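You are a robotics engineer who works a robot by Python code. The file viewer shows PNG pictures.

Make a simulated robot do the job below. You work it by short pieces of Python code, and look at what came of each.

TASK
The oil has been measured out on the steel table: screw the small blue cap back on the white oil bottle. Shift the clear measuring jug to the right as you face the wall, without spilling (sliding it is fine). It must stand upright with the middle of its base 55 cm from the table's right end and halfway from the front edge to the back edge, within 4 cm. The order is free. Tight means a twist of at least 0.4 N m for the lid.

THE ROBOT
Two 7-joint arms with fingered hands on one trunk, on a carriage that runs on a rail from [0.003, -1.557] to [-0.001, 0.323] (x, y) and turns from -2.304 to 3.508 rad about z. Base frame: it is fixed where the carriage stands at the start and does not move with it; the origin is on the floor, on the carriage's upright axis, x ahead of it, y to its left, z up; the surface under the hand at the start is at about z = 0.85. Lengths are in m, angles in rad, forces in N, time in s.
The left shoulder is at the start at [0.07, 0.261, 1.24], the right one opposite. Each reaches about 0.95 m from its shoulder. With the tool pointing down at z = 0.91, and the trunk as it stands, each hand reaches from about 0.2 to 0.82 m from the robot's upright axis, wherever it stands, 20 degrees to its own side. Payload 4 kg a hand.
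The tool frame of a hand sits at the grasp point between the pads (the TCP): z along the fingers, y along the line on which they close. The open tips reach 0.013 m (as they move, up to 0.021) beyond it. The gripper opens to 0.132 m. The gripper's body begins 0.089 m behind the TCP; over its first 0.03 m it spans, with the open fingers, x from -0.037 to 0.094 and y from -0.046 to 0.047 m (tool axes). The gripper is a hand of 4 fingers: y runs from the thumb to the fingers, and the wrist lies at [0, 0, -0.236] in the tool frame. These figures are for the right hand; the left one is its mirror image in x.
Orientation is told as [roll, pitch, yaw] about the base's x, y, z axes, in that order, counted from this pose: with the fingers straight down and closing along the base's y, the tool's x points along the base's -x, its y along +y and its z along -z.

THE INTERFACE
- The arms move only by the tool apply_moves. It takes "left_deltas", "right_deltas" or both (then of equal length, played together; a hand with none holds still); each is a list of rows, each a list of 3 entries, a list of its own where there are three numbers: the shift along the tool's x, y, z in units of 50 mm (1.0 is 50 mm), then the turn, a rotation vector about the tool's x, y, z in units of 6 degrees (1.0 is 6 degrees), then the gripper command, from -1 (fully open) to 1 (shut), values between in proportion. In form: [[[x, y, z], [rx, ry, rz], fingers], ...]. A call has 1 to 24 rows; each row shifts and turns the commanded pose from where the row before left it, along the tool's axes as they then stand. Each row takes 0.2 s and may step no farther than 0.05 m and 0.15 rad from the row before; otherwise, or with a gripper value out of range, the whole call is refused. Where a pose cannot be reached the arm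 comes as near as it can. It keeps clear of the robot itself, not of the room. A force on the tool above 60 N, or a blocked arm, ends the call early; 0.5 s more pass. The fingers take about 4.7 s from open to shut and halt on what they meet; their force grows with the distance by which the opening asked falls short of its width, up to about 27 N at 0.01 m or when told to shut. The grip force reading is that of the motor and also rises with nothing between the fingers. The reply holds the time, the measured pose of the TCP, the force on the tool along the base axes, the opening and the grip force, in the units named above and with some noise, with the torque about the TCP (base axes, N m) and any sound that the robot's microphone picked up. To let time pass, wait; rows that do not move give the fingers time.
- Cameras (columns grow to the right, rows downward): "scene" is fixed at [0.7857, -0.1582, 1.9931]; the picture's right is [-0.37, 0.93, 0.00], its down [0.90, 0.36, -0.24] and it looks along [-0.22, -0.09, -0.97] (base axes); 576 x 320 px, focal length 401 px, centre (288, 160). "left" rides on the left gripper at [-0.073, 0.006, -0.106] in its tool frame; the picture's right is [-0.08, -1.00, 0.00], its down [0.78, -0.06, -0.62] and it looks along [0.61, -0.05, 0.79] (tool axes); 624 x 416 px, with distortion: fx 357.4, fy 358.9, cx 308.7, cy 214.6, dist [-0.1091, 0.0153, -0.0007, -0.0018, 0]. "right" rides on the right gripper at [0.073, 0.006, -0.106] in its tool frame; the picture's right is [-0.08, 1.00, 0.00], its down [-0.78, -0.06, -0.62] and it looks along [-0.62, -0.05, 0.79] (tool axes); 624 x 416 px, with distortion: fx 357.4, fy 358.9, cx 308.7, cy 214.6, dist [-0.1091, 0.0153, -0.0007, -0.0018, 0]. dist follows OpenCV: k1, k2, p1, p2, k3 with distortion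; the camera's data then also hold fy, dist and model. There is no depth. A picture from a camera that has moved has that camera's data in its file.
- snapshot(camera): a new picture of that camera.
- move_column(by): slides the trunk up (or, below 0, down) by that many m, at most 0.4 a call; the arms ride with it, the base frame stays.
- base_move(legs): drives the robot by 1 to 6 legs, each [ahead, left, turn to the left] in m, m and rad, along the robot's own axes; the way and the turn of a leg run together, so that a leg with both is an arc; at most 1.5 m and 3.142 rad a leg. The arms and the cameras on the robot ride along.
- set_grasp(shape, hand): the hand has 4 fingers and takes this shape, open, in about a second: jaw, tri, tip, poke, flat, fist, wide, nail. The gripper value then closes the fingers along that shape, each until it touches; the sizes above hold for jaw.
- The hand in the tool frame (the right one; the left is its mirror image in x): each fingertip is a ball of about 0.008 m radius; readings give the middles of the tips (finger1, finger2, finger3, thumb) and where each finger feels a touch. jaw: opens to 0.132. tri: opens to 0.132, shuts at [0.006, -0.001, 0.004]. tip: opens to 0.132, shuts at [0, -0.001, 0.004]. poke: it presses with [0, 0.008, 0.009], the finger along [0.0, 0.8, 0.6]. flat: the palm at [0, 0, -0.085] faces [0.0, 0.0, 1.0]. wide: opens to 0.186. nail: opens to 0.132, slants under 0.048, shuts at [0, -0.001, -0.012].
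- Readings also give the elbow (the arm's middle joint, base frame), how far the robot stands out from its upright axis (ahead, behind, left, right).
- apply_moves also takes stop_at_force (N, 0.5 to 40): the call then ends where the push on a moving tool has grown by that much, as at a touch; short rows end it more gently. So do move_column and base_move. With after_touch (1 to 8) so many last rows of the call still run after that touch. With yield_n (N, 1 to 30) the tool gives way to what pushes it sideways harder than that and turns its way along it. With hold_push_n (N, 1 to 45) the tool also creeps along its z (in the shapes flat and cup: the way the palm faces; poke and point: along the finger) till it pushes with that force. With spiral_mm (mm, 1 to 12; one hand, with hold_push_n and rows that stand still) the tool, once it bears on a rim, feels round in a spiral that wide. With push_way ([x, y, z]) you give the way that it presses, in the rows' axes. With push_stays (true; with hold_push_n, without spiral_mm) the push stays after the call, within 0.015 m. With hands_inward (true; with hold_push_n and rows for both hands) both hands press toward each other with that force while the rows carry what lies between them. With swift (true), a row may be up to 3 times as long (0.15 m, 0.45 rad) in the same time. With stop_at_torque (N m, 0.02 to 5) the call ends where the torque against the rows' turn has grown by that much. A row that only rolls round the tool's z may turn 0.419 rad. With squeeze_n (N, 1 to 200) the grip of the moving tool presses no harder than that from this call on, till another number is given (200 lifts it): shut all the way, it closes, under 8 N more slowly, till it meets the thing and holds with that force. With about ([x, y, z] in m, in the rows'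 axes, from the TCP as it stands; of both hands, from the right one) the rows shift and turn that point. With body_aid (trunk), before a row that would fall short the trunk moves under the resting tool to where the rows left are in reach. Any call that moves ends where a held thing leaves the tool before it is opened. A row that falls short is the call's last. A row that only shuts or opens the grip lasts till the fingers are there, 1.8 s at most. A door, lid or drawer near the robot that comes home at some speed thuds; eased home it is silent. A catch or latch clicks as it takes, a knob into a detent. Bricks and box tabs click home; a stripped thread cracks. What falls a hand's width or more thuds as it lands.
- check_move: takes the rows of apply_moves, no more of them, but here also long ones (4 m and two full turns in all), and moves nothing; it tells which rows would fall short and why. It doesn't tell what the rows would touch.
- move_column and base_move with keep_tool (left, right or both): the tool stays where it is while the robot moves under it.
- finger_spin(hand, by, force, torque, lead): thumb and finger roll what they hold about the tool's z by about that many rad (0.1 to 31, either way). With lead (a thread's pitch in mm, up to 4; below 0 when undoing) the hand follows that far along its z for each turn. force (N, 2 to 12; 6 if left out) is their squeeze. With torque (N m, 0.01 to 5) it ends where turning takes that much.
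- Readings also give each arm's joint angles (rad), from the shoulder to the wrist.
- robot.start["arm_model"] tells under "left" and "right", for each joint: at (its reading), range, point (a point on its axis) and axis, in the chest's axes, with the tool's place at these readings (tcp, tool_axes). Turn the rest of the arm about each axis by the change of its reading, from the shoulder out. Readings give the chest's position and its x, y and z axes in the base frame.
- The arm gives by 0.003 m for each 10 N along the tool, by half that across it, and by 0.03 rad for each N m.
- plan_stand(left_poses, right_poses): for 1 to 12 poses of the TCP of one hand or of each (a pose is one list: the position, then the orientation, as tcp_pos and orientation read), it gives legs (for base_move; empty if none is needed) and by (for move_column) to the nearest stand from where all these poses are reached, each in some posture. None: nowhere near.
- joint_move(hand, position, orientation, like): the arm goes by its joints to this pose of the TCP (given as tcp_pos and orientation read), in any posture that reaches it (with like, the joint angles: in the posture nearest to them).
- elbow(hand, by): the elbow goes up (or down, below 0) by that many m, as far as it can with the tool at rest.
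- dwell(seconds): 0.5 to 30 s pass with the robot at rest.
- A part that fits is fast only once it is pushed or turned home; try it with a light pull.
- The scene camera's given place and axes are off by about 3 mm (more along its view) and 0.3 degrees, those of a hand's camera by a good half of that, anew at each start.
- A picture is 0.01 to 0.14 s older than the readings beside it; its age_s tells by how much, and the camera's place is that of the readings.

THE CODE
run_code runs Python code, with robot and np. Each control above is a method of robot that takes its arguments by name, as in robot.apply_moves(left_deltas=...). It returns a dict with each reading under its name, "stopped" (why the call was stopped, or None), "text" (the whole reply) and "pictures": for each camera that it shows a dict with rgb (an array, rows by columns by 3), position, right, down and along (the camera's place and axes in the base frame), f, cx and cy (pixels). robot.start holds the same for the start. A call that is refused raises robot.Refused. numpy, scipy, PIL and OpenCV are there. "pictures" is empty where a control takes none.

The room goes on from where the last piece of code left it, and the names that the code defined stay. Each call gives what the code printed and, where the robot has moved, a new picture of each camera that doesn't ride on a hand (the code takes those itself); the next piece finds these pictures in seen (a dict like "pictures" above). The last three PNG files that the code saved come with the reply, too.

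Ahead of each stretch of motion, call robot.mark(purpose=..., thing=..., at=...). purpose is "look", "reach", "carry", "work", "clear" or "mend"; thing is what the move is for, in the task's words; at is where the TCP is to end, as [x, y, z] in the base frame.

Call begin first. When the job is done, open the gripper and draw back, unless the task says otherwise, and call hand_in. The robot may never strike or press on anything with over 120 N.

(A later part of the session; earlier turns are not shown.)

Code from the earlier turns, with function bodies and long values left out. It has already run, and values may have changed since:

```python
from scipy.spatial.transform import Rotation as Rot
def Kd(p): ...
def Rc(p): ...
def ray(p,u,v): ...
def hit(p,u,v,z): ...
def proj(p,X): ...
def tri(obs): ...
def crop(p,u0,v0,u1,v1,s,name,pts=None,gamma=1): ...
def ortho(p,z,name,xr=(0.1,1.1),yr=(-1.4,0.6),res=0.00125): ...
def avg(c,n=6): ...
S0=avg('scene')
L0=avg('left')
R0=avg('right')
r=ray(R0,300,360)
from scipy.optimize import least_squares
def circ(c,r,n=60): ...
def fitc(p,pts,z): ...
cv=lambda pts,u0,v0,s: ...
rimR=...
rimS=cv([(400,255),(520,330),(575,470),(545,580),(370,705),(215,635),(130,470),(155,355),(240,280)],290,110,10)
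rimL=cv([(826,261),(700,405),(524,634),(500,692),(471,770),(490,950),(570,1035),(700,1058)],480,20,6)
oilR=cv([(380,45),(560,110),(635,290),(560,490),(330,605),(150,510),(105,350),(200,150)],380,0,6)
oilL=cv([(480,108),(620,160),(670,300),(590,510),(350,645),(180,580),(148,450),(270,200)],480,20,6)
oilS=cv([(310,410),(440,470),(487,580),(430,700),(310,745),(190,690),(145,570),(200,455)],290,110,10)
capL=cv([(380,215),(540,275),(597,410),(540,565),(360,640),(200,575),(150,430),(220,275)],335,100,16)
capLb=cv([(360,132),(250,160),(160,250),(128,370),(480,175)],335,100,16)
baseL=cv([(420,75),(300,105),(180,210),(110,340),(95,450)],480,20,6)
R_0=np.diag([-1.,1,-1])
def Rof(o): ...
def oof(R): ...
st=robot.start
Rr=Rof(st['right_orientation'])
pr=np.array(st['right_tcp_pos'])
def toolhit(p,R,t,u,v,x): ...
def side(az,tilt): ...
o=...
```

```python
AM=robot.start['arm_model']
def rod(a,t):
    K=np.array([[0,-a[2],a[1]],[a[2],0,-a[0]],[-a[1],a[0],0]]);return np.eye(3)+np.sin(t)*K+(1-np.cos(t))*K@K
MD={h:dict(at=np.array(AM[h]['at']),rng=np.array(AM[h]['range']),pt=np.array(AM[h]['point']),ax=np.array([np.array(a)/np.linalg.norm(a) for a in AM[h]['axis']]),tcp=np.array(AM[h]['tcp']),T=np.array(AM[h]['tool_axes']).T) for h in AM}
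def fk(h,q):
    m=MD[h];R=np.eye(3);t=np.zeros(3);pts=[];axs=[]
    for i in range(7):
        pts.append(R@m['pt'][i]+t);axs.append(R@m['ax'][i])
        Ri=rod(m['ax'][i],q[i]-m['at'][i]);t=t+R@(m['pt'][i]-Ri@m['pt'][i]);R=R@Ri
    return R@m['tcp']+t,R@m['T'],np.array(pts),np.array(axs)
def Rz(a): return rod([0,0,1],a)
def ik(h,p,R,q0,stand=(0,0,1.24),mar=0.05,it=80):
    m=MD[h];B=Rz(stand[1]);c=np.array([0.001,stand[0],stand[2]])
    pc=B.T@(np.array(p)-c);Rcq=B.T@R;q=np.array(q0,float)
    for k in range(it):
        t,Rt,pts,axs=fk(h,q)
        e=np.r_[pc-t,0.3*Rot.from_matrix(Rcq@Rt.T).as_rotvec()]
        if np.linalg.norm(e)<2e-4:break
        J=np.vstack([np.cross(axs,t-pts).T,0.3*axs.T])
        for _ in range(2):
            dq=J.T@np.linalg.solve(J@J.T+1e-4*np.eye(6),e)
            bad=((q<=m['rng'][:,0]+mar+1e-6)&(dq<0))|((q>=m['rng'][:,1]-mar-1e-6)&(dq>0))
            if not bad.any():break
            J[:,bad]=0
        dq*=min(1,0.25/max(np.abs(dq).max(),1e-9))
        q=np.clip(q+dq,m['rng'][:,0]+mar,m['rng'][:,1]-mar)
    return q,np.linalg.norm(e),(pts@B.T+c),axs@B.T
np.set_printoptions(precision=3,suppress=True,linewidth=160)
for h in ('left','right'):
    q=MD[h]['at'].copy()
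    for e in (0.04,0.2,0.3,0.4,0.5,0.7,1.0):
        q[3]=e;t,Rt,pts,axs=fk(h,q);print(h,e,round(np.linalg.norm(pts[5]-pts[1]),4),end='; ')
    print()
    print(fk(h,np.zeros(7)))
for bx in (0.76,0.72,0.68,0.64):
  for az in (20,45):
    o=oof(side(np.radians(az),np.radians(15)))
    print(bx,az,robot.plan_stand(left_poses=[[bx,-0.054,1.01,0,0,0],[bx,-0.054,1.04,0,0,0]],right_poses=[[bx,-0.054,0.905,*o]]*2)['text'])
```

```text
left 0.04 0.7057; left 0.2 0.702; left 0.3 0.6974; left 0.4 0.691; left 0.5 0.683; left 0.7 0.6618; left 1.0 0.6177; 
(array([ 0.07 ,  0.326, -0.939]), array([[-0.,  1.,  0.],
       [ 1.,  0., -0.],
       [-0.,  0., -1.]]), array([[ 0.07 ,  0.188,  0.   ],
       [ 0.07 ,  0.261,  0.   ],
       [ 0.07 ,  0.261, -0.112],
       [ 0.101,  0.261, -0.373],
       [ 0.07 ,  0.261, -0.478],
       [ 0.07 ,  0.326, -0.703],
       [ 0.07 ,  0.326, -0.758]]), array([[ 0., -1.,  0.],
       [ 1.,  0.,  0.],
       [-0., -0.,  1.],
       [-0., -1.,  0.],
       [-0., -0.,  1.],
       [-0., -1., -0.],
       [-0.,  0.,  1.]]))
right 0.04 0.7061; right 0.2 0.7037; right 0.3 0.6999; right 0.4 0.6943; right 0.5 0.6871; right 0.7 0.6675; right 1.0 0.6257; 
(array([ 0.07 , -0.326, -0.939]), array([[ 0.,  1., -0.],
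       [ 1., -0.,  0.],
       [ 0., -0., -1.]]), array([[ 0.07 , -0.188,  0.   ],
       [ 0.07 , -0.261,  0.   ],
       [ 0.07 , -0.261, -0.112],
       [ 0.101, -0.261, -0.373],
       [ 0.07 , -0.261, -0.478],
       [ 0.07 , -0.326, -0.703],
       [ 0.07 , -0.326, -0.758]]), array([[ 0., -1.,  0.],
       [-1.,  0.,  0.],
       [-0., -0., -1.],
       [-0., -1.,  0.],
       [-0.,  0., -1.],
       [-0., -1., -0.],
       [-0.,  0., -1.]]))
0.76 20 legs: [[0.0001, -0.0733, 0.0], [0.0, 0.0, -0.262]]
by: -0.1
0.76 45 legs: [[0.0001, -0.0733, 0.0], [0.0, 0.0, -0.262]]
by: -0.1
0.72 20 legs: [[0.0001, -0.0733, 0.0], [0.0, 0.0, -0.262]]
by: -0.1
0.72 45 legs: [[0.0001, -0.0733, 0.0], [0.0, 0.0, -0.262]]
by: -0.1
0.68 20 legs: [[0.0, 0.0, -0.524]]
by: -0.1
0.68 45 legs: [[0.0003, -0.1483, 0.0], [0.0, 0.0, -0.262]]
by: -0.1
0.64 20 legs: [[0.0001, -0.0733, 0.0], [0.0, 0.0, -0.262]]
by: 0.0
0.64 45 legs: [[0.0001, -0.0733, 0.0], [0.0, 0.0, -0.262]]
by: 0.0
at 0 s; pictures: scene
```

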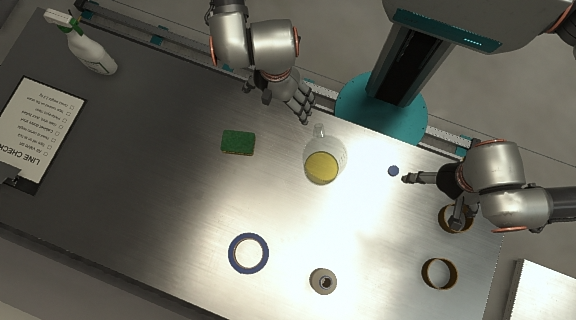

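```python
B=np.array([0.792,-0.054])
res=[]
for tilt in (10,15,20):
 for az in (15,25,35,45):
  best=None
  for y in np.arange(-0.3,0.1,0.02):
    for hd in np.radians(np.arange(-35,1,1)):
      for z in np.arange(1.0,1.26,0.02):
        c=np.array([0.001,y,z]);Bm=Rz(hd)
        dl=np.linalg.norm(c+Bm@[0.07,0.261,0]-[*B,1.03+0.236])
        w=np.array([*B,0.905])-(0.236-0.005)*side(np.radians(az),np.radians(tilt))[:,2]
        dr=np.linalg.norm(c+Bm@[0.07,-0.261,0]-w)
        m=max(dl,dr)
        if best is None or m<best[0]:best=(m,y,np.degrees(hd),z,dl,dr)
  print(tilt,az,np.array(best))
```

```text
10 15 [  0.672  -0.06  -26.      1.08    0.671   0.672]
10 25 [  0.672  -0.08  -22.      1.12    0.672   0.672]
10 35 [  0.677  -0.08  -21.      1.12    0.677   0.677]
10 45 [  0.685  -0.1   -19.      1.1     0.685   0.685]
15 15 [  0.672  -0.04  -25.      1.12    0.672   0.67 ]
15 25 [  0.672  -0.08  -22.      1.12    0.672   0.671]
15 35 [  0.677  -0.08  -21.      1.12    0.677   0.676]
15 45 [  0.684  -0.1   -18.      1.12    0.684   0.684]
20 15 [  0.672  -0.04  -25.      1.12    0.672   0.672]
20 25 [  0.673  -0.08  -22.      1.12    0.672   0.673]
20 35 [  0.677  -0.08  -20.      1.14    0.677   0.677]
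20 45 [  0.685  -0.1   -17.      1.14    0.685   0.685]
at 0 s; pictures: none, as the robot has not moved
```

```python
def sideL(az,tilt):
    z=np.array([np.cos(az)*np.cos(tilt),np.sin(az)*np.cos(tilt),-np.sin(tilt)])
    y=np.array([-np.sin(az),np.cos(az),0]); return np.stack([np.cross(y,z),y,z],1)
rng=np.random.default_rng(0)
def sols(h,p,R,stand,n=30):
    out=[];m=MD[h]
    for i in range(n):
        q0=np.array([1.2,0.2,rng.uniform(-2.4,2.4),0.8,rng.uniform(-2.7,2.7),rng.uniform(-1.8,1.8),rng.uniform(-2.8,2.8)])
        q,e,pts,axs=ik(h,p,R,q0,stand,mar=0.03,it=60)
        if e<1e-3: out.append((q,pts,axs))
    return out
for y,hd,z in [(-0.04,22,1.12),(-0.10,22,1.14),(-0.12,25,1.14),(-0.16,27,1.14),(-0.10,20,1.16)]:
    stand=(y,np.radians(hd),z);c=np.array([0,y,z]);Bm=Rz(stand[1])
    print('stand',y,hd,z,'dR',np.linalg.norm(c+Bm@[0.07,-0.261,0]-[*B,1.03+0.236]).round(3))
    for az in (-15,-30):
        s=sols('left',[*B,0.905],sideL(np.radians(az),np.radians(15)),stand,20)
        s.sort(key=lambda a:-a[0][1])
        print(' az',az,len(s))
        for q,pts,axs in s[:3]: print('   ',q,'elbow',pts[3],'forearm end',pts[4]-axs[4]*0.225)
r=robot.check_move(right_deltas=[[[0,1,1],[0,0,0],-1]]);print(r)
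```

```text
stand -0.04 22 1.12 dR 0.677
 az -15 11
    [ 1.272 -0.275 -1.827  0.889 -0.126 -0.553 -2.971] elbow [0.325 0.232 1.009] forearm end [0.559 0.02  0.904]
    [ 1.274 -0.275 -1.83   0.889 -0.126 -0.553 -2.968] elbow [0.325 0.232 1.01 ] forearm end [0.559 0.02  0.904]
    [ 1.094 -0.3   -1.504  0.872 -0.198 -0.548  2.966] elbow [0.307 0.214 0.963] forearm end [ 0.553 -0.002  0.904]
 az -30 15
    [ 1.252 -0.211 -1.744  0.81  -0.296 -0.159 -2.962] elbow [0.322 0.255 1.003] forearm end [0.586 0.078 0.904]
    [ 1.191 -0.213 -1.63   0.86  -0.077 -0.208  2.967] elbow [0.316 0.251 0.986] forearm end [0.575 0.058 0.904]
    [ 1.191 -0.213 -1.629  0.861 -0.076 -0.208  2.966] elbow [0.316 0.251 0.986] forearm end [0.575 0.058 0.904]
stand -0.1 22 1.14 dR 0.693
 az -15 10
    [ 1.071 -0.165 -1.491  0.962 -0.225 -0.5    2.972] elbow [0.299 0.203 0.968] forearm end [ 0.553 -0.001  0.904]
    [ 1.067 -0.166 -1.485  0.963 -0.225 -0.501  2.964] elbow [0.298 0.202 0.968] forearm end [ 0.553 -0.002  0.904]
    [ 0.975 -0.202 -1.314  0.962 -0.224 -0.499  2.752] elbow [0.287 0.184 0.945] forearm end [ 0.55  -0.015  0.908]
 az -30 12
    [ 1.206 -0.103 -1.579  0.749 -1.042  0.028 -2.379] elbow [0.312 0.232 1.009] forearm end [0.606 0.105 0.921]
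    [ 0.891 -0.221 -1.     1.047  0.456 -0.426  1.747] elbow [0.276 0.177 0.928] forearm end [0.56  0.006 0.955]
    [ 1.634 -0.232 -2.151  1.012  2.832  0.287  0.788] elbow [0.341 0.199 1.145] forearm end [0.582 0.014 1.01 ]
stand -0.12 25 1.14 dR 0.687
 az -15 14
    [ 1.083 -0.201 -1.508  0.907 -0.214 -0.436  2.972] elbow [0.287 0.185 0.974] forearm end [ 0.553 -0.001  0.904]
    [ 1.083 -0.201 -1.508  0.907 -0.214 -0.435  2.972] elbow [0.287 0.185 0.974] forearm end [ 0.553 -0.001  0.904]
    [ 1.083 -0.202 -1.508  0.906 -0.214 -0.435  2.972] elbow [0.287 0.185 0.974] forearm end [ 0.553 -0.001  0.904]
 az -30 14
    [ 1.167 -0.148 -1.611  0.827 -0.124 -0.062  2.966] elbow [0.293 0.21  0.996] forearm end [0.575 0.058 0.904]
    [ 1.167 -0.148 -1.611  0.826 -0.128 -0.061  2.971] elbow [0.293 0.21  0.996] forearm end [0.575 0.059 0.904]
    [ 0.972 -0.214 -1.142  0.989  0.553 -0.346  1.805] elbow [0.274 0.177 0.949] forearm end [0.56  0.007 0.952]
stand -0.16 27 1.14 dR 0.695
 az -15 15
    [ 1.223 -0.155 -1.752  0.883 -0.276 -0.355 -2.956] elbow [0.288 0.18  1.011] forearm end [0.559 0.021 0.904]
    [ 1.124 -0.171 -1.129  0.852 -2.712  0.362 -1.08 ] elbow [0.283 0.174 0.995] forearm end [0.594 0.058 0.996]
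    [ 1.102 -0.172 -1.524  0.902 -0.192 -0.371  2.972] elbow [0.276 0.167 0.978] forearm end [ 0.553 -0.001  0.904]
 az -30 15
    [ 1.069 -0.197 -1.186  0.61  -1.146  0.257 -2.711] elbow [0.277 0.16  0.977] forearm end [0.595 0.091 0.909]
    [ 1.558 -0.212 -2.033  0.943  2.613  0.155  0.835] elbow [0.312 0.173 1.121] forearm end [0.58  0.013 1.008]
    [ 1.574 -0.223 -2.083  0.957  2.548  0.186  0.949] elbow [0.313 0.169 1.126] forearm end [0.577 0.01  1.002]
stand -0.1 20 1.16 dR 0.699
 az -15 2
    [ 1.456 -0.158 -2.242  0.975 -0.257 -0.538 -2.382] elbow [0.344 0.214 1.099] forearm end [0.571 0.051 0.921]
    [ 0.864 -0.209 -1.145  0.967 -0.288 -0.48   2.604] elbow [0.278 0.166 0.937] forearm end [ 0.549 -0.023  0.912]
 az -30 14
    [ 1.145 -0.055 -1.599  0.845 -0.545 -0.078 -2.9  ] elbow [0.312 0.236 1.006] forearm end [0.588 0.082 0.905]
    [ 1.102 -0.057 -1.539  0.916 -0.201 -0.141  2.964] elbow [0.306 0.233 0.993] forearm end [0.575 0.058 0.904]
    [ 1.088 -0.059 -1.515  0.933 -0.129 -0.157  2.865] elbow [0.305 0.232 0.99 ] forearm end [0.572 0.053 0.906]
{'stopped': None, 'text': 'every row is in reach\nright fingertips at the last pose, as now bent (base frame): [[0.444, -0.183, 1.108], [0.467, -0.183, 1.108], [0.49, -0.183, 1.108], [0.467, -0.332, 1.109]]', 'every row is in reach': '', 'right fingertips at the last pose, as now bent (base frame)': [[0.444, -0.183, 1.108], [0.467, -0.183, 1.108], [0.49, -0.183, 1.108], [0.467, -0.332, 1.109]], 'pictures': {}}
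at 0 s; pictures: scene
```

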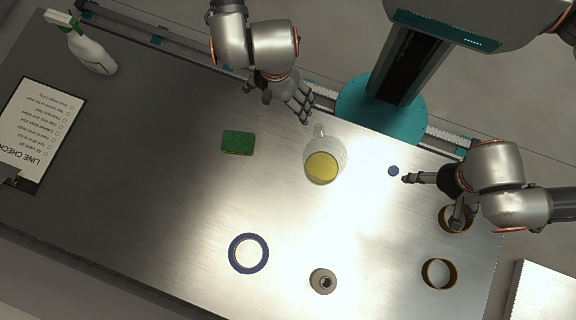

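```python
def ikfix(h,p,R,q0,stand,j,val):
    m=MD[h];Bm=Rz(stand[1]);c=np.array([0.001,stand[0],stand[2]])
    pc=Bm.T@(np.array(p)-c);Rq=Bm.T@R
    def f(q):
        t,Rt,_,_=fk(h,q);return np.r_[pc-t,0.3*Rot.from_matrix(Rq@Rt.T).as_rotvec(),0.1*(q[j]-val)]
    s=least_squares(f,q0,bounds=(m['rng'][:,0],m['rng'][:,1]));t,Rt,pts,axs=fk(h,s.x)
    return s.x,np.linalg.norm(s.fun),pts@Bm.T+c,axs@Bm.T
for y,hd,z in [(-0.03,21,1.13),(-0.06,22,1.14)]:
    stand=(y,np.radians(hd),z);c=np.array([0,y,z]);Bm=Rz(stand[1])
    print('stand',y,hd,z,'dR',np.linalg.norm(c+Bm@[0.07,-0.261,0]-[*B,1.03+0.236]).round(3))
    for tilt in (18,25):
      for az in (-25,-32,-40):
        for q3 in (-1.5,-1.8):
            q,e,pts,axs=ikfix('left',[*B,0.905],sideL(np.radians(az),np.radians(tilt)),[1.3,-0.1,q3,0.7,-1.4,0.3,-1.5],stand,2,q3)
            print(' ',tilt,az,q,round(e,4),'elbow',pts[3],'fore',pts[4]-axs[4]*0.225)
```

```text
stand -0.03 21 1.13 dR 0.676
  18 -25 [ 1.34  -0.242 -1.5    0.758 -2.487  0.307 -0.862] 0.0 elbow [0.338 0.251 1.051] fore [0.621 0.08  1.018]
  18 -25 [ 1.494 -0.283 -1.8    0.772 -2.565  0.269 -0.414] 0.0 elbow [0.345 0.239 1.096] fore [0.616 0.057 1.034]
  18 -32 [ 1.254 -0.231 -1.5    0.63  -1.556  0.158 -1.897] 0.0 elbow [0.33  0.252 1.021] fore [0.629 0.12  0.958]
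  18 -32 [ 1.34  -0.23  -1.8    0.653 -1.083  0.034 -2.064] 0.0 elbow [0.336 0.255 1.042] fore [0.624 0.118 0.949]
  18 -40 [ 1.195 -0.247 -1.5    0.576 -0.802  0.232 -2.735] 0.0 elbow [0.324 0.244 1.002] fore [0.623 0.122 0.921]
  18 -40 [ 1.281 -0.219 -1.777  0.692 -0.251  0.106 -3.002] 0.0037 elbow [0.33  0.257 1.022] fore [0.61  0.109 0.92 ]
  25 -25 [ 1.363 -0.272 -1.5    0.669 -2.14   0.382 -1.19 ] 0.0 elbow [0.34 0.24 1.06] fore [0.633 0.087 1.027]
  25 -25 [ 1.484 -0.297 -1.8    0.65  -1.941  0.282 -1.043] 0.0 elbow [0.345 0.234 1.093] fore [0.634 0.081 1.034]
  25 -32 [ 1.314 -0.26  -1.5    0.59  -1.621  0.313 -1.792] 0.0 elbow [0.336 0.243 1.043] fore [0.639 0.116 0.992]
  25 -32 [ 1.406 -0.263 -1.8    0.598 -1.27   0.207 -1.826] 0.0 elbow [0.341 0.245 1.065] fore [0.638 0.116 0.99 ]
  25 -40 [ 1.27  -0.277 -1.5    0.499 -1.087  0.365 -2.413] 0.0 elbow [0.333 0.236 1.029] fore [0.64  0.13  0.961]
  25 -40 [ 1.347 -0.262 -1.8    0.556 -0.665  0.268 -2.527] 0.0 elbow [0.337 0.244 1.045] fore [0.635 0.127 0.957]
stand -0.06 22 1.14 dR 0.679
  18 -25 [ 1.317 -0.205 -1.5    0.756 -2.394  0.259 -0.977] 0.0 elbow [0.33  0.24  1.052] fore [0.621 0.085 1.012]
  18 -25 [ 1.477 -0.245 -1.8    0.784 -2.559  0.228 -0.445] 0.0 elbow [0.339 0.229 1.1  ] fore [0.617 0.059 1.033]
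  18 -32 [ 1.214 -0.2   -1.5    0.64  -1.313  0.144 -2.174] 0.0 elbow [0.32  0.238 1.017] fore [0.62  0.116 0.943]
  18 -32 [ 1.283 -0.186 -1.8    0.734 -0.549 -0.022 -2.653] 0.0 elbow [0.324 0.245 1.031] fore [0.603 0.1   0.923]
  18 -40 [ 1.177 -0.221 -1.5    0.582 -0.703  0.256 -2.853] 0.0 elbow [0.316 0.228 1.005] fore [0.617 0.117 0.919]
  18 -40 [ 1.265 -0.19  -1.754  0.689 -0.289  0.148 -3.002] 0.0077 elbow [0.323 0.243 1.026] fore [0.608 0.109 0.923]
  25 -25 [ 1.339 -0.233 -1.5    0.68  -2.064  0.351 -1.29 ] 0.0 elbow [0.333 0.23  1.061] fore [0.631 0.09  1.021]
  25 -25 [ 1.46  -0.255 -1.8    0.665 -1.863  0.248 -1.154] 0.0 elbow [0.339 0.225 1.094] fore [0.633 0.085 1.029]
  25 -32 [ 1.287 -0.226 -1.5    0.6   -1.508  0.302 -1.933] 0.0 elbow [0.328 0.231 1.042] fore [0.635 0.116 0.984]
  25 -32 [ 1.377 -0.225 -1.8    0.618 -1.127  0.192 -2.003] 0.0 elbow [0.333 0.234 1.064] fore [0.632 0.115 0.98 ]
  25 -40 [ 1.251 -0.249 -1.5    0.505 -1.006  0.378 -2.518] 0.0 elbow [0.326 0.221 1.031] fore [0.636 0.127 0.957]
  25 -40 [ 1.328 -0.231 -1.8    0.57  -0.574  0.279 -2.644] 0.0 elbow [0.33  0.23  1.048] fore [0.63  0.123 0.953]
at 0 s; pictures: none, as the robot has not moved
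```

```python
ST=robot.start
def show(r,hs=('left','right')):
    global ST; ST=r
    print('t',r.get('time_s'),'stopped',r['stopped'],r.get('robot x, y, heading'),r.get('chest position'))
    for h in hs:
        print(h,*[f"{k}={r.get(h+'_'+k)}" for k in ('tcp_pos','orientation','contact_force','wrist_torque','opening','grip_force','joint angles','elbow')])
    known=('time_s','tcp_pos','orientation','contact_force:','wrist_torque','opening','grip_force','joint angles','elbow','_shape','_fingertips','trunk travel','robot x','stands out','chest')
    for l in r['text'].split('\n'):
        if not any(k in l.split(':')[0]+':' for k in known): print('  >',l)
robot.mark(purpose='reach',thing='clear measuring jug',at=[0.547,-0.154,1.164])
r=robot.base_move(legs=[[-0.0075,-0.04,0.375]]);show(r)
R1=avg('right');L1=avg('left');S1=avg('scene')
J=np.array([0.502,-0.167])
crop(R1,0,0,624,416,2,'a.png',pts=np.r_[proj(R1,circ([*J,0.998],0.058)),proj(R1,circ([*B,0.85],0.032)),proj(R1,circ([*B,1.0],0.013))])
```

```text
t 2.0 stopped None [0.0003, -0.0408, 0.378] [-0.0003, -0.0415, 1.2392]
left tcp_pos=[0.4519, 0.2405, 1.1367] orientation=[0.0, 0.0, 0.376] contact_force=[-0.1, -1.0, -0.4] wrist_torque=[0.01, -0.02, -0.01] opening=0.1321 grip_force=0.0 joint angles=[1.796, 0.471, -1.525, 1.559, -1.37, 1.719, -0.464] elbow=[0.2287, 0.4844, 1.3173]
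right tcp_pos=[0.5474, -0.1554, 1.1625] orientation=[0.0, 0.001, 0.374] contact_force=[0.1, 0.2, -1.1] wrist_torque=[-0.02, 0.0, 0.02] opening=0.1316 grip_force=0.0 joint angles=[-0.394, 2.431, 0.358, 1.874, -0.841, 1.211, 2.072] elbow=[0.3779, -0.4264, 1.4974]
at 2 s; pictures: scene, a.png
```

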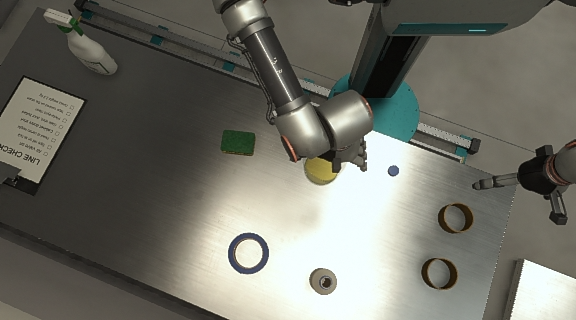

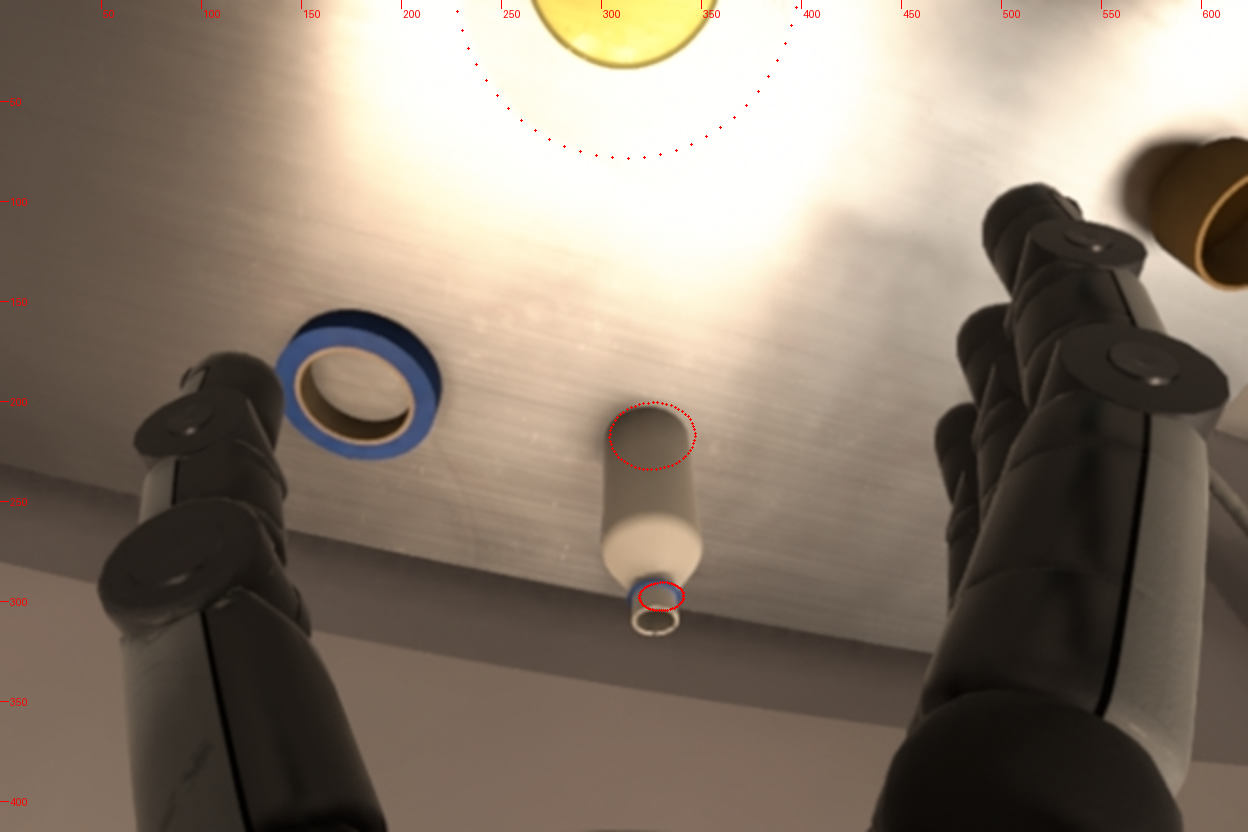

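```python
crop(R1,285,190,365,330,8,'a.png')
crop(R1,200,0,420,110,6,'b.png',gamma=3)
oil=[(266,0),(275,16),(290,28),(312,34),(334,28),(348,16),(357,0)]
print(fitc(R1,oil,0.872))
for z in (1.0,1.01,1.015,1.02): print(z,hit(R1,327.3,309.8,z))
print(fitc(R1,[(303,216),(308,208),(324,202),(338,207),(344,216)],0.85))
```

```text
(array([ 0.504, -0.166,  0.048]), np.float64(0.0003))
1.0 [ 0.814 -0.05   1.   ]
1.01 [ 0.802 -0.055  1.01 ]
1.015 [ 0.796 -0.057  1.015]
1.02 [ 0.789 -0.06   1.02 ]
(array([ 0.794, -0.057,  0.031]), np.float64(0.0004))
at 2 s; pictures: a.png, b.png
```

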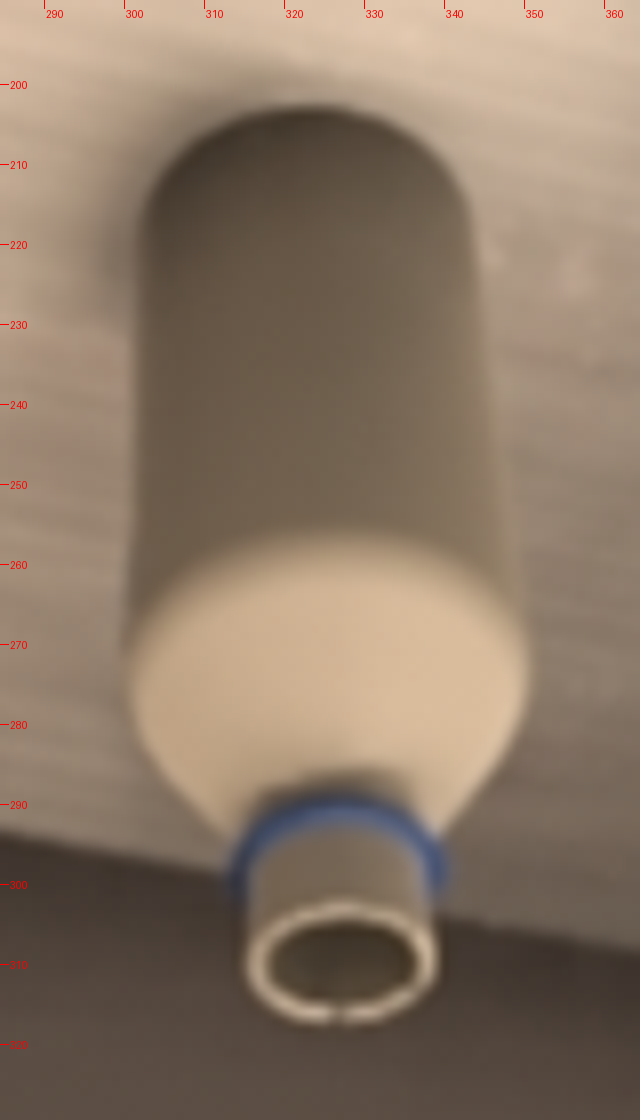

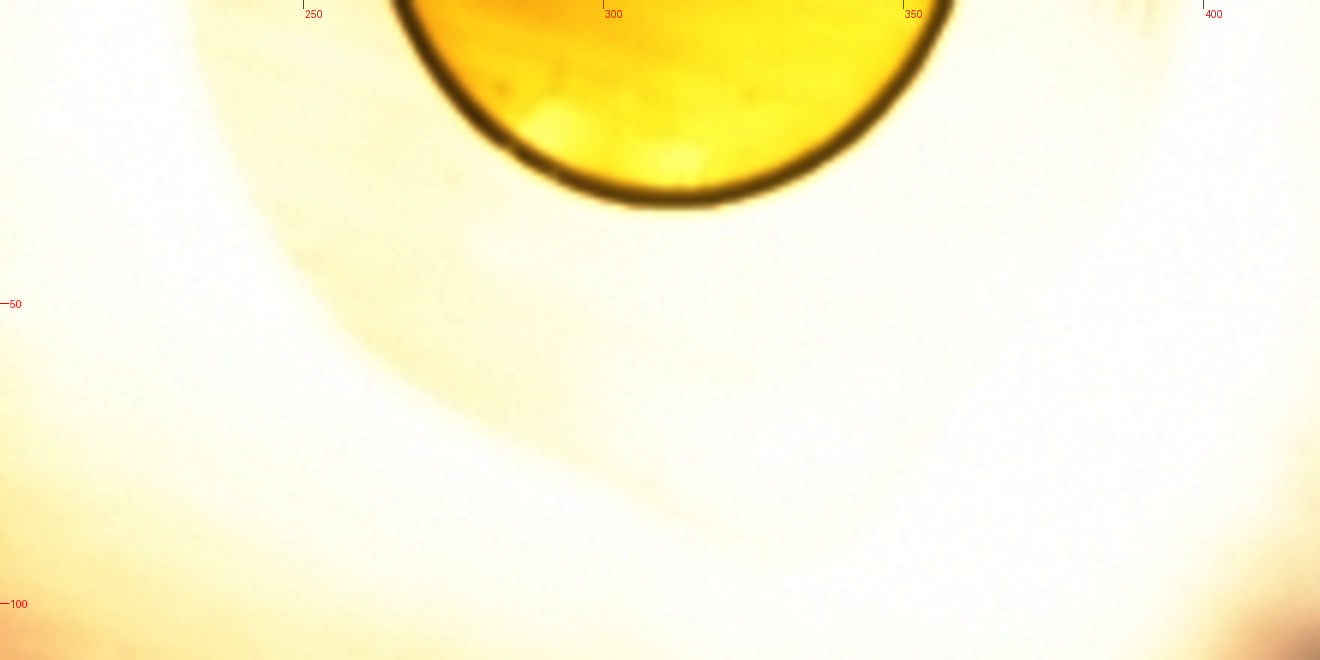

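```python
rim=[(231,0),(237,25),(248,43),(259,57),(285,73),(395,0),(391,17)]
for z in (0.99,0.995,1.0): print(z,fitc(R1,rim,z),fitc(R0,[rimR[i] for i in (0,1,2,3,5,6,7,8,9,10)],z),hit(R1,328,94,z))
robot.mark(purpose='reach',thing='clear measuring jug',at=[0.547,-0.155,1.063])
r=robot.move_column(by=-0.10);show(r)
R2=avg('right')
J=np.array([0.503,-0.166]);B=np.array([0.794,-0.057])
crop(R2,0,0,624,416,2,'a.png',pts=np.r_[proj(R2,circ([*J,0.997],0.058)),proj(R2,circ([*B,0.85],0.031)),proj(R2,circ([*B,1.0165],0.013))],gamma=1.6)
```

```text
0.99 (array([ 0.505, -0.166,  0.057]), np.float64(0.0004)) (array([ 0.503, -0.164,  0.06 ]), np.float64(0.0015)) [ 0.568 -0.134  0.99 ]
0.995 (array([ 0.504, -0.166,  0.056]), np.float64(0.0004)) (array([ 0.501, -0.166,  0.059]), np.float64(0.0014)) [ 0.566 -0.135  0.995]
1.0 (array([ 0.504, -0.166,  0.055]), np.float64(0.0004)) (array([ 0.499, -0.169,  0.058]), np.float64(0.0014)) [ 0.564 -0.135  1.   ]
t 3.8 stopped None [0.0003, -0.0409, 0.378] [-0.0002, -0.0404, 1.1403]
left tcp_pos=[0.4515, 0.2405, 1.0374] orientation=[0.0, 0.0, 0.376] contact_force=[-0.3, 0.6, 0.4] wrist_torque=[0.01, -0.02, 0.0] opening=0.1321 grip_force=0.0 joint angles=[1.794, 0.471, -1.524, 1.557, -1.372, 1.719, -0.466] elbow=[0.2323, 0.4863, 1.2187]
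right tcp_pos=[0.5472, -0.1555, 1.0631] orientation=[0.001, -0.001, 0.377] contact_force=[0.1, 0.5, 0.5] wrist_torque=[0.0, -0.06, -0.01] opening=0.1316 grip_force=0.0 joint angles=[-0.394, 2.429, 0.361, 1.874, -0.843, 1.213, 2.073] elbow=[0.3795, -0.4223, 1.3956]
at 4 s; pictures: scene, a.png
```

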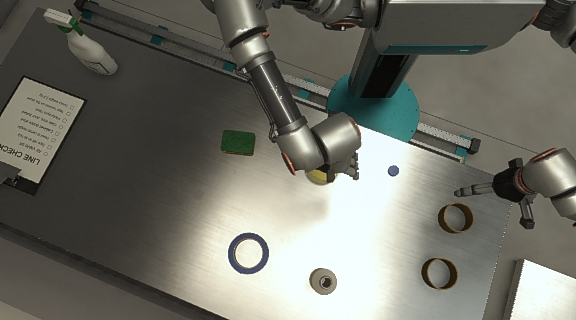

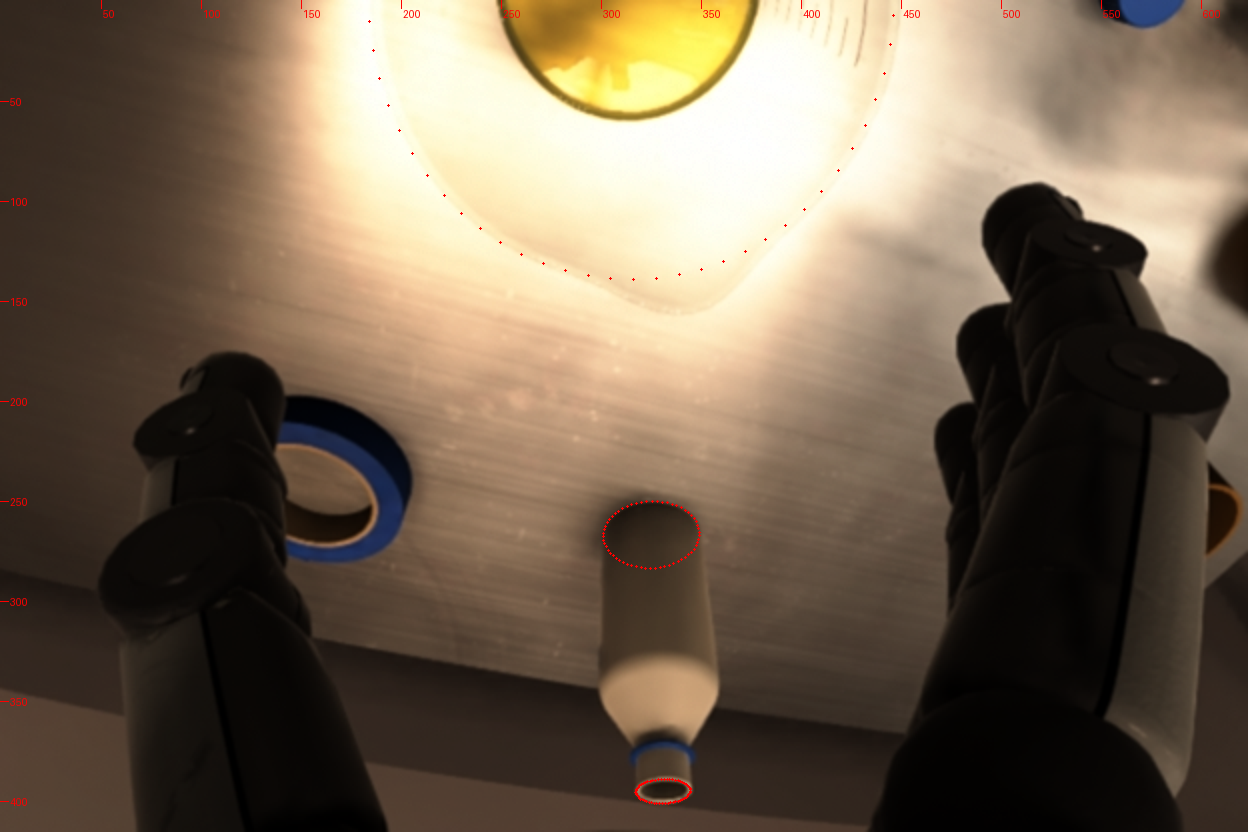

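```python
from scipy.interpolate import BSpline
def pose(h): return np.array(ST[h+'_tcp_pos']),Rof(ST[h+'_orientation'])
def ease(n):
    t=np.arange(1,n+1)/n; return 0.5-0.5*np.cos(np.pi*t)
def curve(ctrl,s):
    ctrl=np.array(ctrl,float);k=min(3,len(ctrl)-1);n=len(ctrl)
    kn=np.r_[np.zeros(k),np.linspace(0,1,n-k+1),np.ones(k)]
    c=BSpline(kn,ctrl,k)(np.linspace(0,1,600));L=np.r_[0,np.cumsum(np.linalg.norm(np.diff(c,axis=0),axis=1))]
    if L[-1]<1e-9: return np.repeat(ctrl[:1],len(s),0)
    return np.stack([np.interp(s*L[-1],L,c[:,i]) for i in range(3)],1)
def path(h,ctrl,R1=None,n=10,rs=(0,1),start=None,s=None):
    p0,Ra=start if start is not None else pose(h)
    s=ease(n) if s is None else s
    ps=curve([p0,*ctrl],s)
    rv=np.zeros(3) if R1 is None else Rot.from_matrix(Ra.T@R1).as_rotvec()
    f=np.clip((s-rs[0])/(rs[1]-rs[0]),0,1)
    return [(p,Ra@Rot.from_rotvec(rv*a).as_matrix()) for p,a in zip(ps,f)]
def rows(h,poses,g,start=None):
    p,R=start if start is not None else pose(h);out=[]
    gs=np.broadcast_to(g,len(poses))
    for (p1,R1),gg in zip(poses,gs):
        out.append([(R.T@(p1-p)/0.05).tolist(),(Rot.from_matrix(R.T@R1).as_rotvec()/np.radians(6)).tolist(),float(gg)]);p,R=p1,R1
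    return out
def peak(rw): return round(max(np.linalg.norm(a[0]) for a in rw)*0.05,4),round(max(np.linalg.norm(a[1]) for a in rw)*np.radians(6),3)
def gv(o,full=0.132): return float(np.clip(1-2*o/full,-1,1))
def still(g,n=1): return [[[0,0,0],[0,0,0],g]]*n
J=np.array([0.5025,-0.1648])
robot.mark(purpose='reach',thing='clear measuring jug',at=[*J,0.985])
rw=rows('right',path('right',[[*J,1.05],[*J,1.03],[*J,0.985]],Rof([0,0,0.49]),10,rs=(0,0.6)),-1);print(peak(rw))
r=robot.apply_moves(right_deltas=rw);show(r,['right'])
R3=avg('right',3)
crop(R3,0,0,624,416,2,'a.png',pts=proj(R3,circ([*J,0.995],0.058)),gamma=1.3)
```

```text
(np.float64(0.0156), np.float64(0.029))
t 6.1 stopped None [0.0003, -0.0409, 0.378] [0.0005, -0.0405, 1.1395]
right tcp_pos=[0.5041, -0.1638, 0.9842] orientation=[-0.005, 0.004, 0.491] contact_force=[0.6, 0.7, 0.0] wrist_torque=[0.0, -0.02, -0.01] opening=0.1316 grip_force=0.0 joint angles=[-0.476, 2.344, 0.367, 2.077, -1.04, 1.077, 2.157] elbow=[0.3966, -0.4432, 1.3644]
  > right joints allow a turn about the tool's z of: [1.047, -5.236]
at 6 s; pictures: scene, a.png
```

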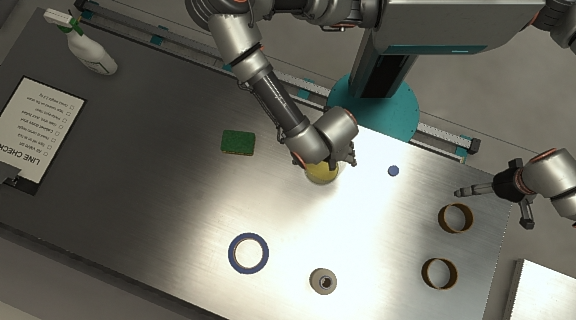

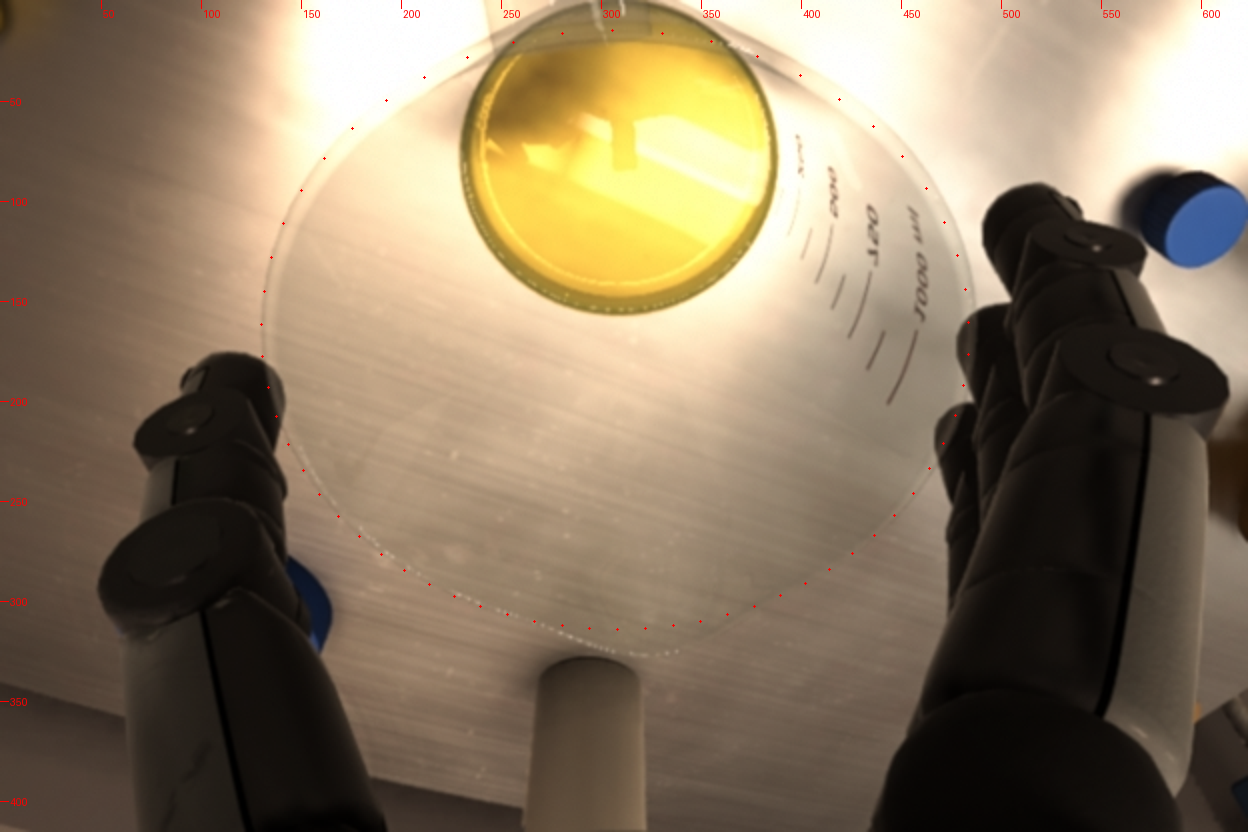

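```python
robot.mark(purpose='reach',thing='clear measuring jug',at=[*J,0.985])
r=robot.apply_moves(right_deltas=still(1,1),squeeze_n=18);show(r,['right']);print(r['right_fingertips'])
R4=avg('right',3)
crop(R4,0,0,624,416,2,'a.png',pts=proj(R4,circ([*J,0.995],0.058)),gamma=1.0)
# table edges from the hand cameras
print('back',hit(R1,400,311,0.85),hit(R1,200,274.5,0.85),hit(R1,20,235,0.85))
crop(L1,0,0,624,416,2,'b.png')
ortho(S1,0.85,'c.png')
```

```text
t 8.0 stopped None [0.0003, -0.0409, 0.378] [0.0006, -0.0405, 1.1394]
right tcp_pos=[0.5044, -0.1639, 0.9842] orientation=[0.0, 0.003, 0.49] contact_force=[-0.2, 1.1, 0.1] wrist_torque=[0.07, 0.02, -0.03] opening=0.1119 grip_force=17.6 joint angles=[-0.476, 2.342, 0.365, 2.077, -1.038, 1.077, 2.157] elbow=[0.3965, -0.4453, 1.3666]
  > left_mean force: [0.02, 0.13, -0.22]
  > right_mean force: [0.01, 0.09, 0.09]
  > right_touch: [[0.0214, 0.0558, 0.0045], [0.0012, 0.0601, -0.0009], [-0.0202, 0.0561, 0.0046], [-0.0013, -0.058, -0.0063]]
  > right joints allow a turn about the tool's z of: [1.047, -5.236]
[[0.0235, 0.062, 0.0059], [-0.0003, 0.0665, 0.006], [-0.0234, 0.0607, 0.0057], [-0.0005, -0.0653, 0.0034]]
back [0.966 0.157 0.85 ] [ 0.975 -0.222  0.85 ] [ 0.978 -0.532  0.85 ]
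at 8 s; pictures: scene, a.png, b.png, c.png
```

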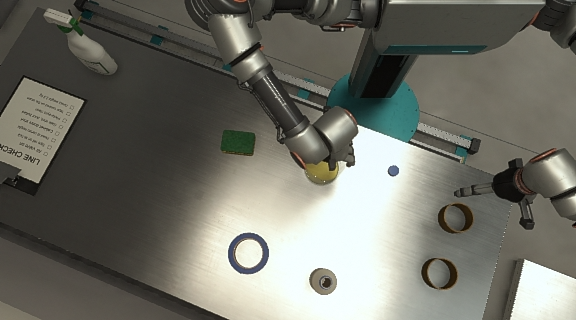

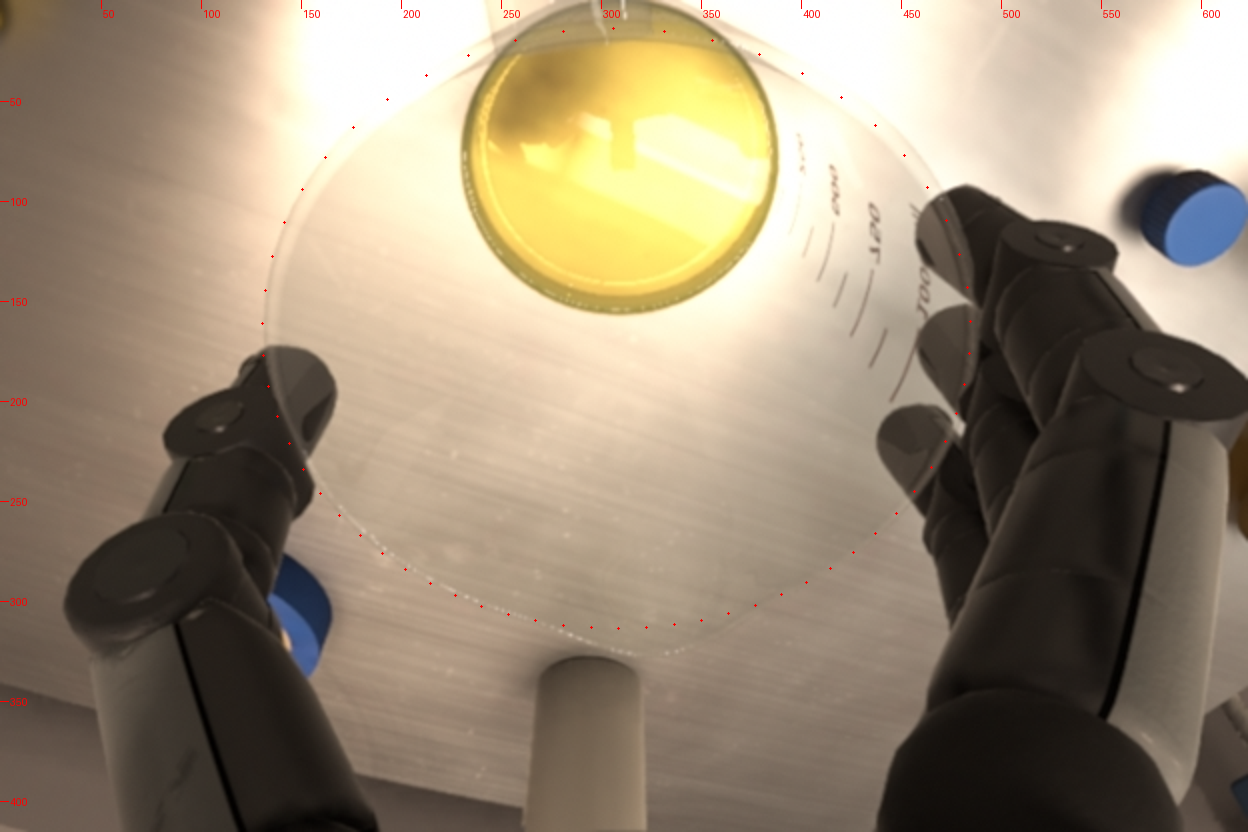

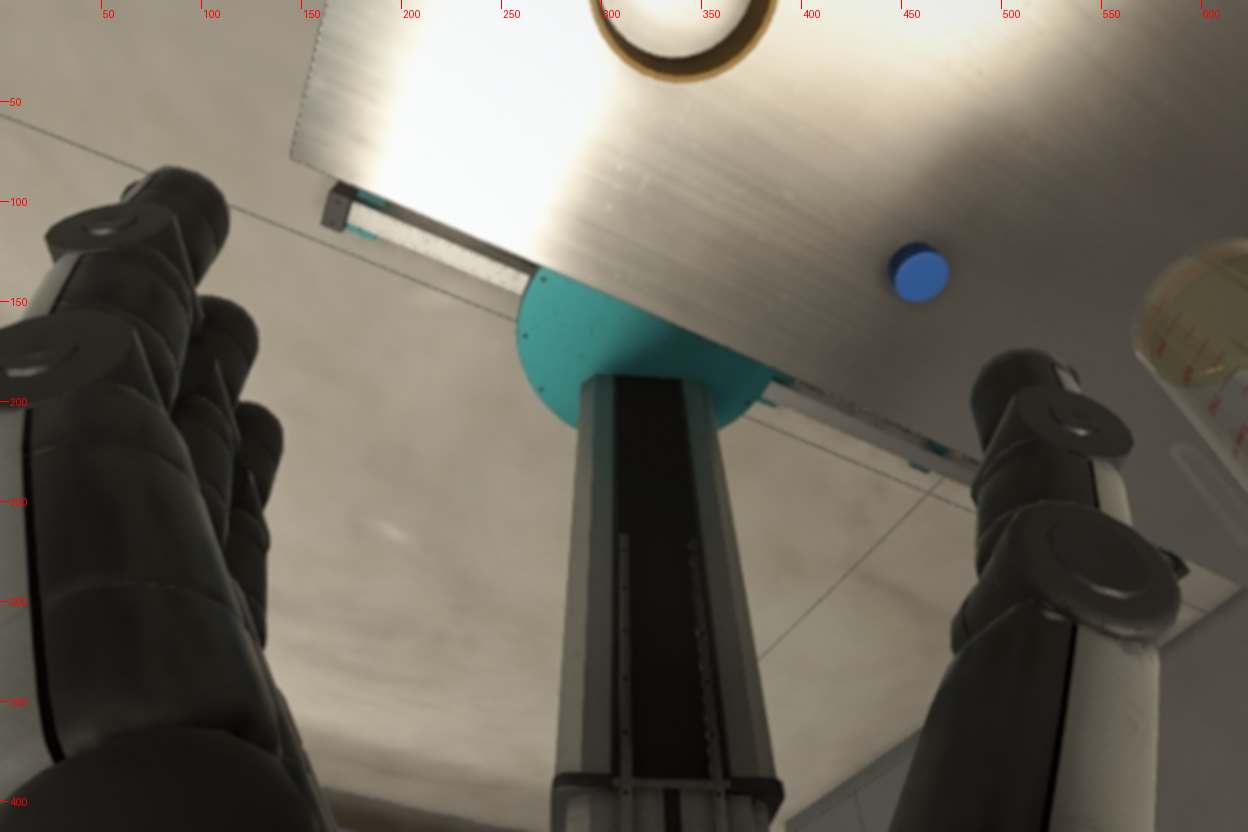

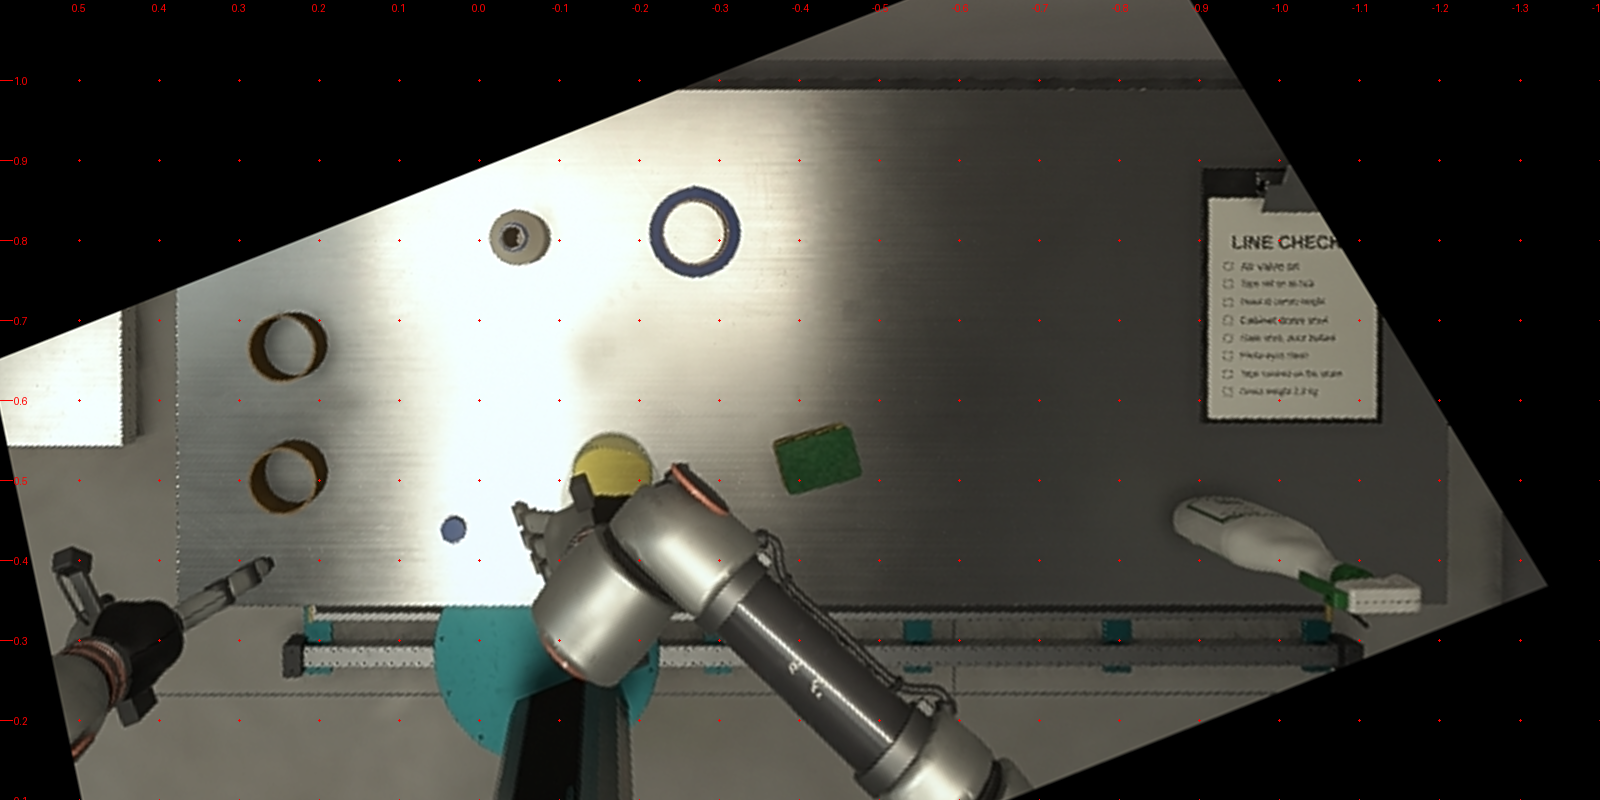

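```python
T=np.array([0.659,-0.661])
p0,Ra=pose('right');off=p0[:2]-J;TT=T+off
robot.mark(purpose='carry',thing='clear measuring jug',at=[*TT,0.984])
start=(p0+[0,0,0.018],Ra);zc=start[0][2]
ps=path('right',[[0.60,-0.235,zc],[0.655,-0.33,zc],[0.66,-0.48,zc],[*TT,zc],[*TT,zc-0.012]],None,20,start=start)
rw0=rows('right',path('right',[start[0]],None,4),1)
rw=rows('right',ps,1,start=start);print(peak(rw));print(np.array([p for p,_ in ps]))
print(robot.check_move(right_deltas=rw0+rw)['text'])
r=robot.apply_moves(right_deltas=rw0);show(r,['right'])
R5=avg('right',2)
crop(R5,0,0,624,416,2,'a.png',pts=proj(R4,circ([*J,0.995],0.058)),gamma=1.0)
```

```text
(np.float64(0.0433), np.float64(0.0))
[[ 0.507 -0.166  1.002]
 [ 0.515 -0.172  1.002]
 [ 0.528 -0.182  1.002]
 [ 0.546 -0.197  1.002]
 [ 0.567 -0.216  1.002]
 [ 0.59  -0.239  1.002]
 [ 0.613 -0.268  1.002]
 [ 0.632 -0.304  1.002]
 [ 0.645 -0.344  1.002]
 [ 0.653 -0.386  1.002]
 [ 0.657 -0.429  1.002]
 [ 0.659 -0.471  1.002]
 [ 0.66  -0.512  1.002]
 [ 0.66  -0.549  1.002]
 [ 0.66  -0.582  1.002]
 [ 0.661 -0.61   1.001]
 [ 0.661 -0.632  0.999]
 [ 0.661 -0.649  0.996]
 [ 0.661 -0.658  0.993]
 [ 0.661 -0.66   0.99 ]]
every row is in reach
right fingertips at the last pose, as now bent (base frame): [[0.609, -0.617, 0.985], [0.628, -0.602, 0.985], [0.65, -0.596, 0.985], [0.689, -0.718, 0.987]]
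t 9.0 stopped None [0.0003, -0.0409, 0.378] [0.0008, -0.0406, 1.1394]
right tcp_pos=[0.5026, -0.1648, 1.0028] orientation=[-0.002, 0.003, 0.49] contact_force=[0.0, 0.5, -2.4] wrist_torque=[0.0, 0.02, -0.04] opening=0.1115 grip_force=18.3 joint angles=[-0.438, 2.34, 0.372, 2.068, -1.011, 1.117, 2.138] elbow=[0.3864, -0.4489, 1.3697]
  > right_touch: [[0.0217, 0.056, 0.004], [0.0015, 0.0601, -0.0009], [-0.0208, 0.0559, 0.0035], [-0.001, -0.0571, -0.0056]]
  > right joints allow a turn about the tool's z of: [1.047, -5.236]
at 9 s; pictures: scene, a.png
```

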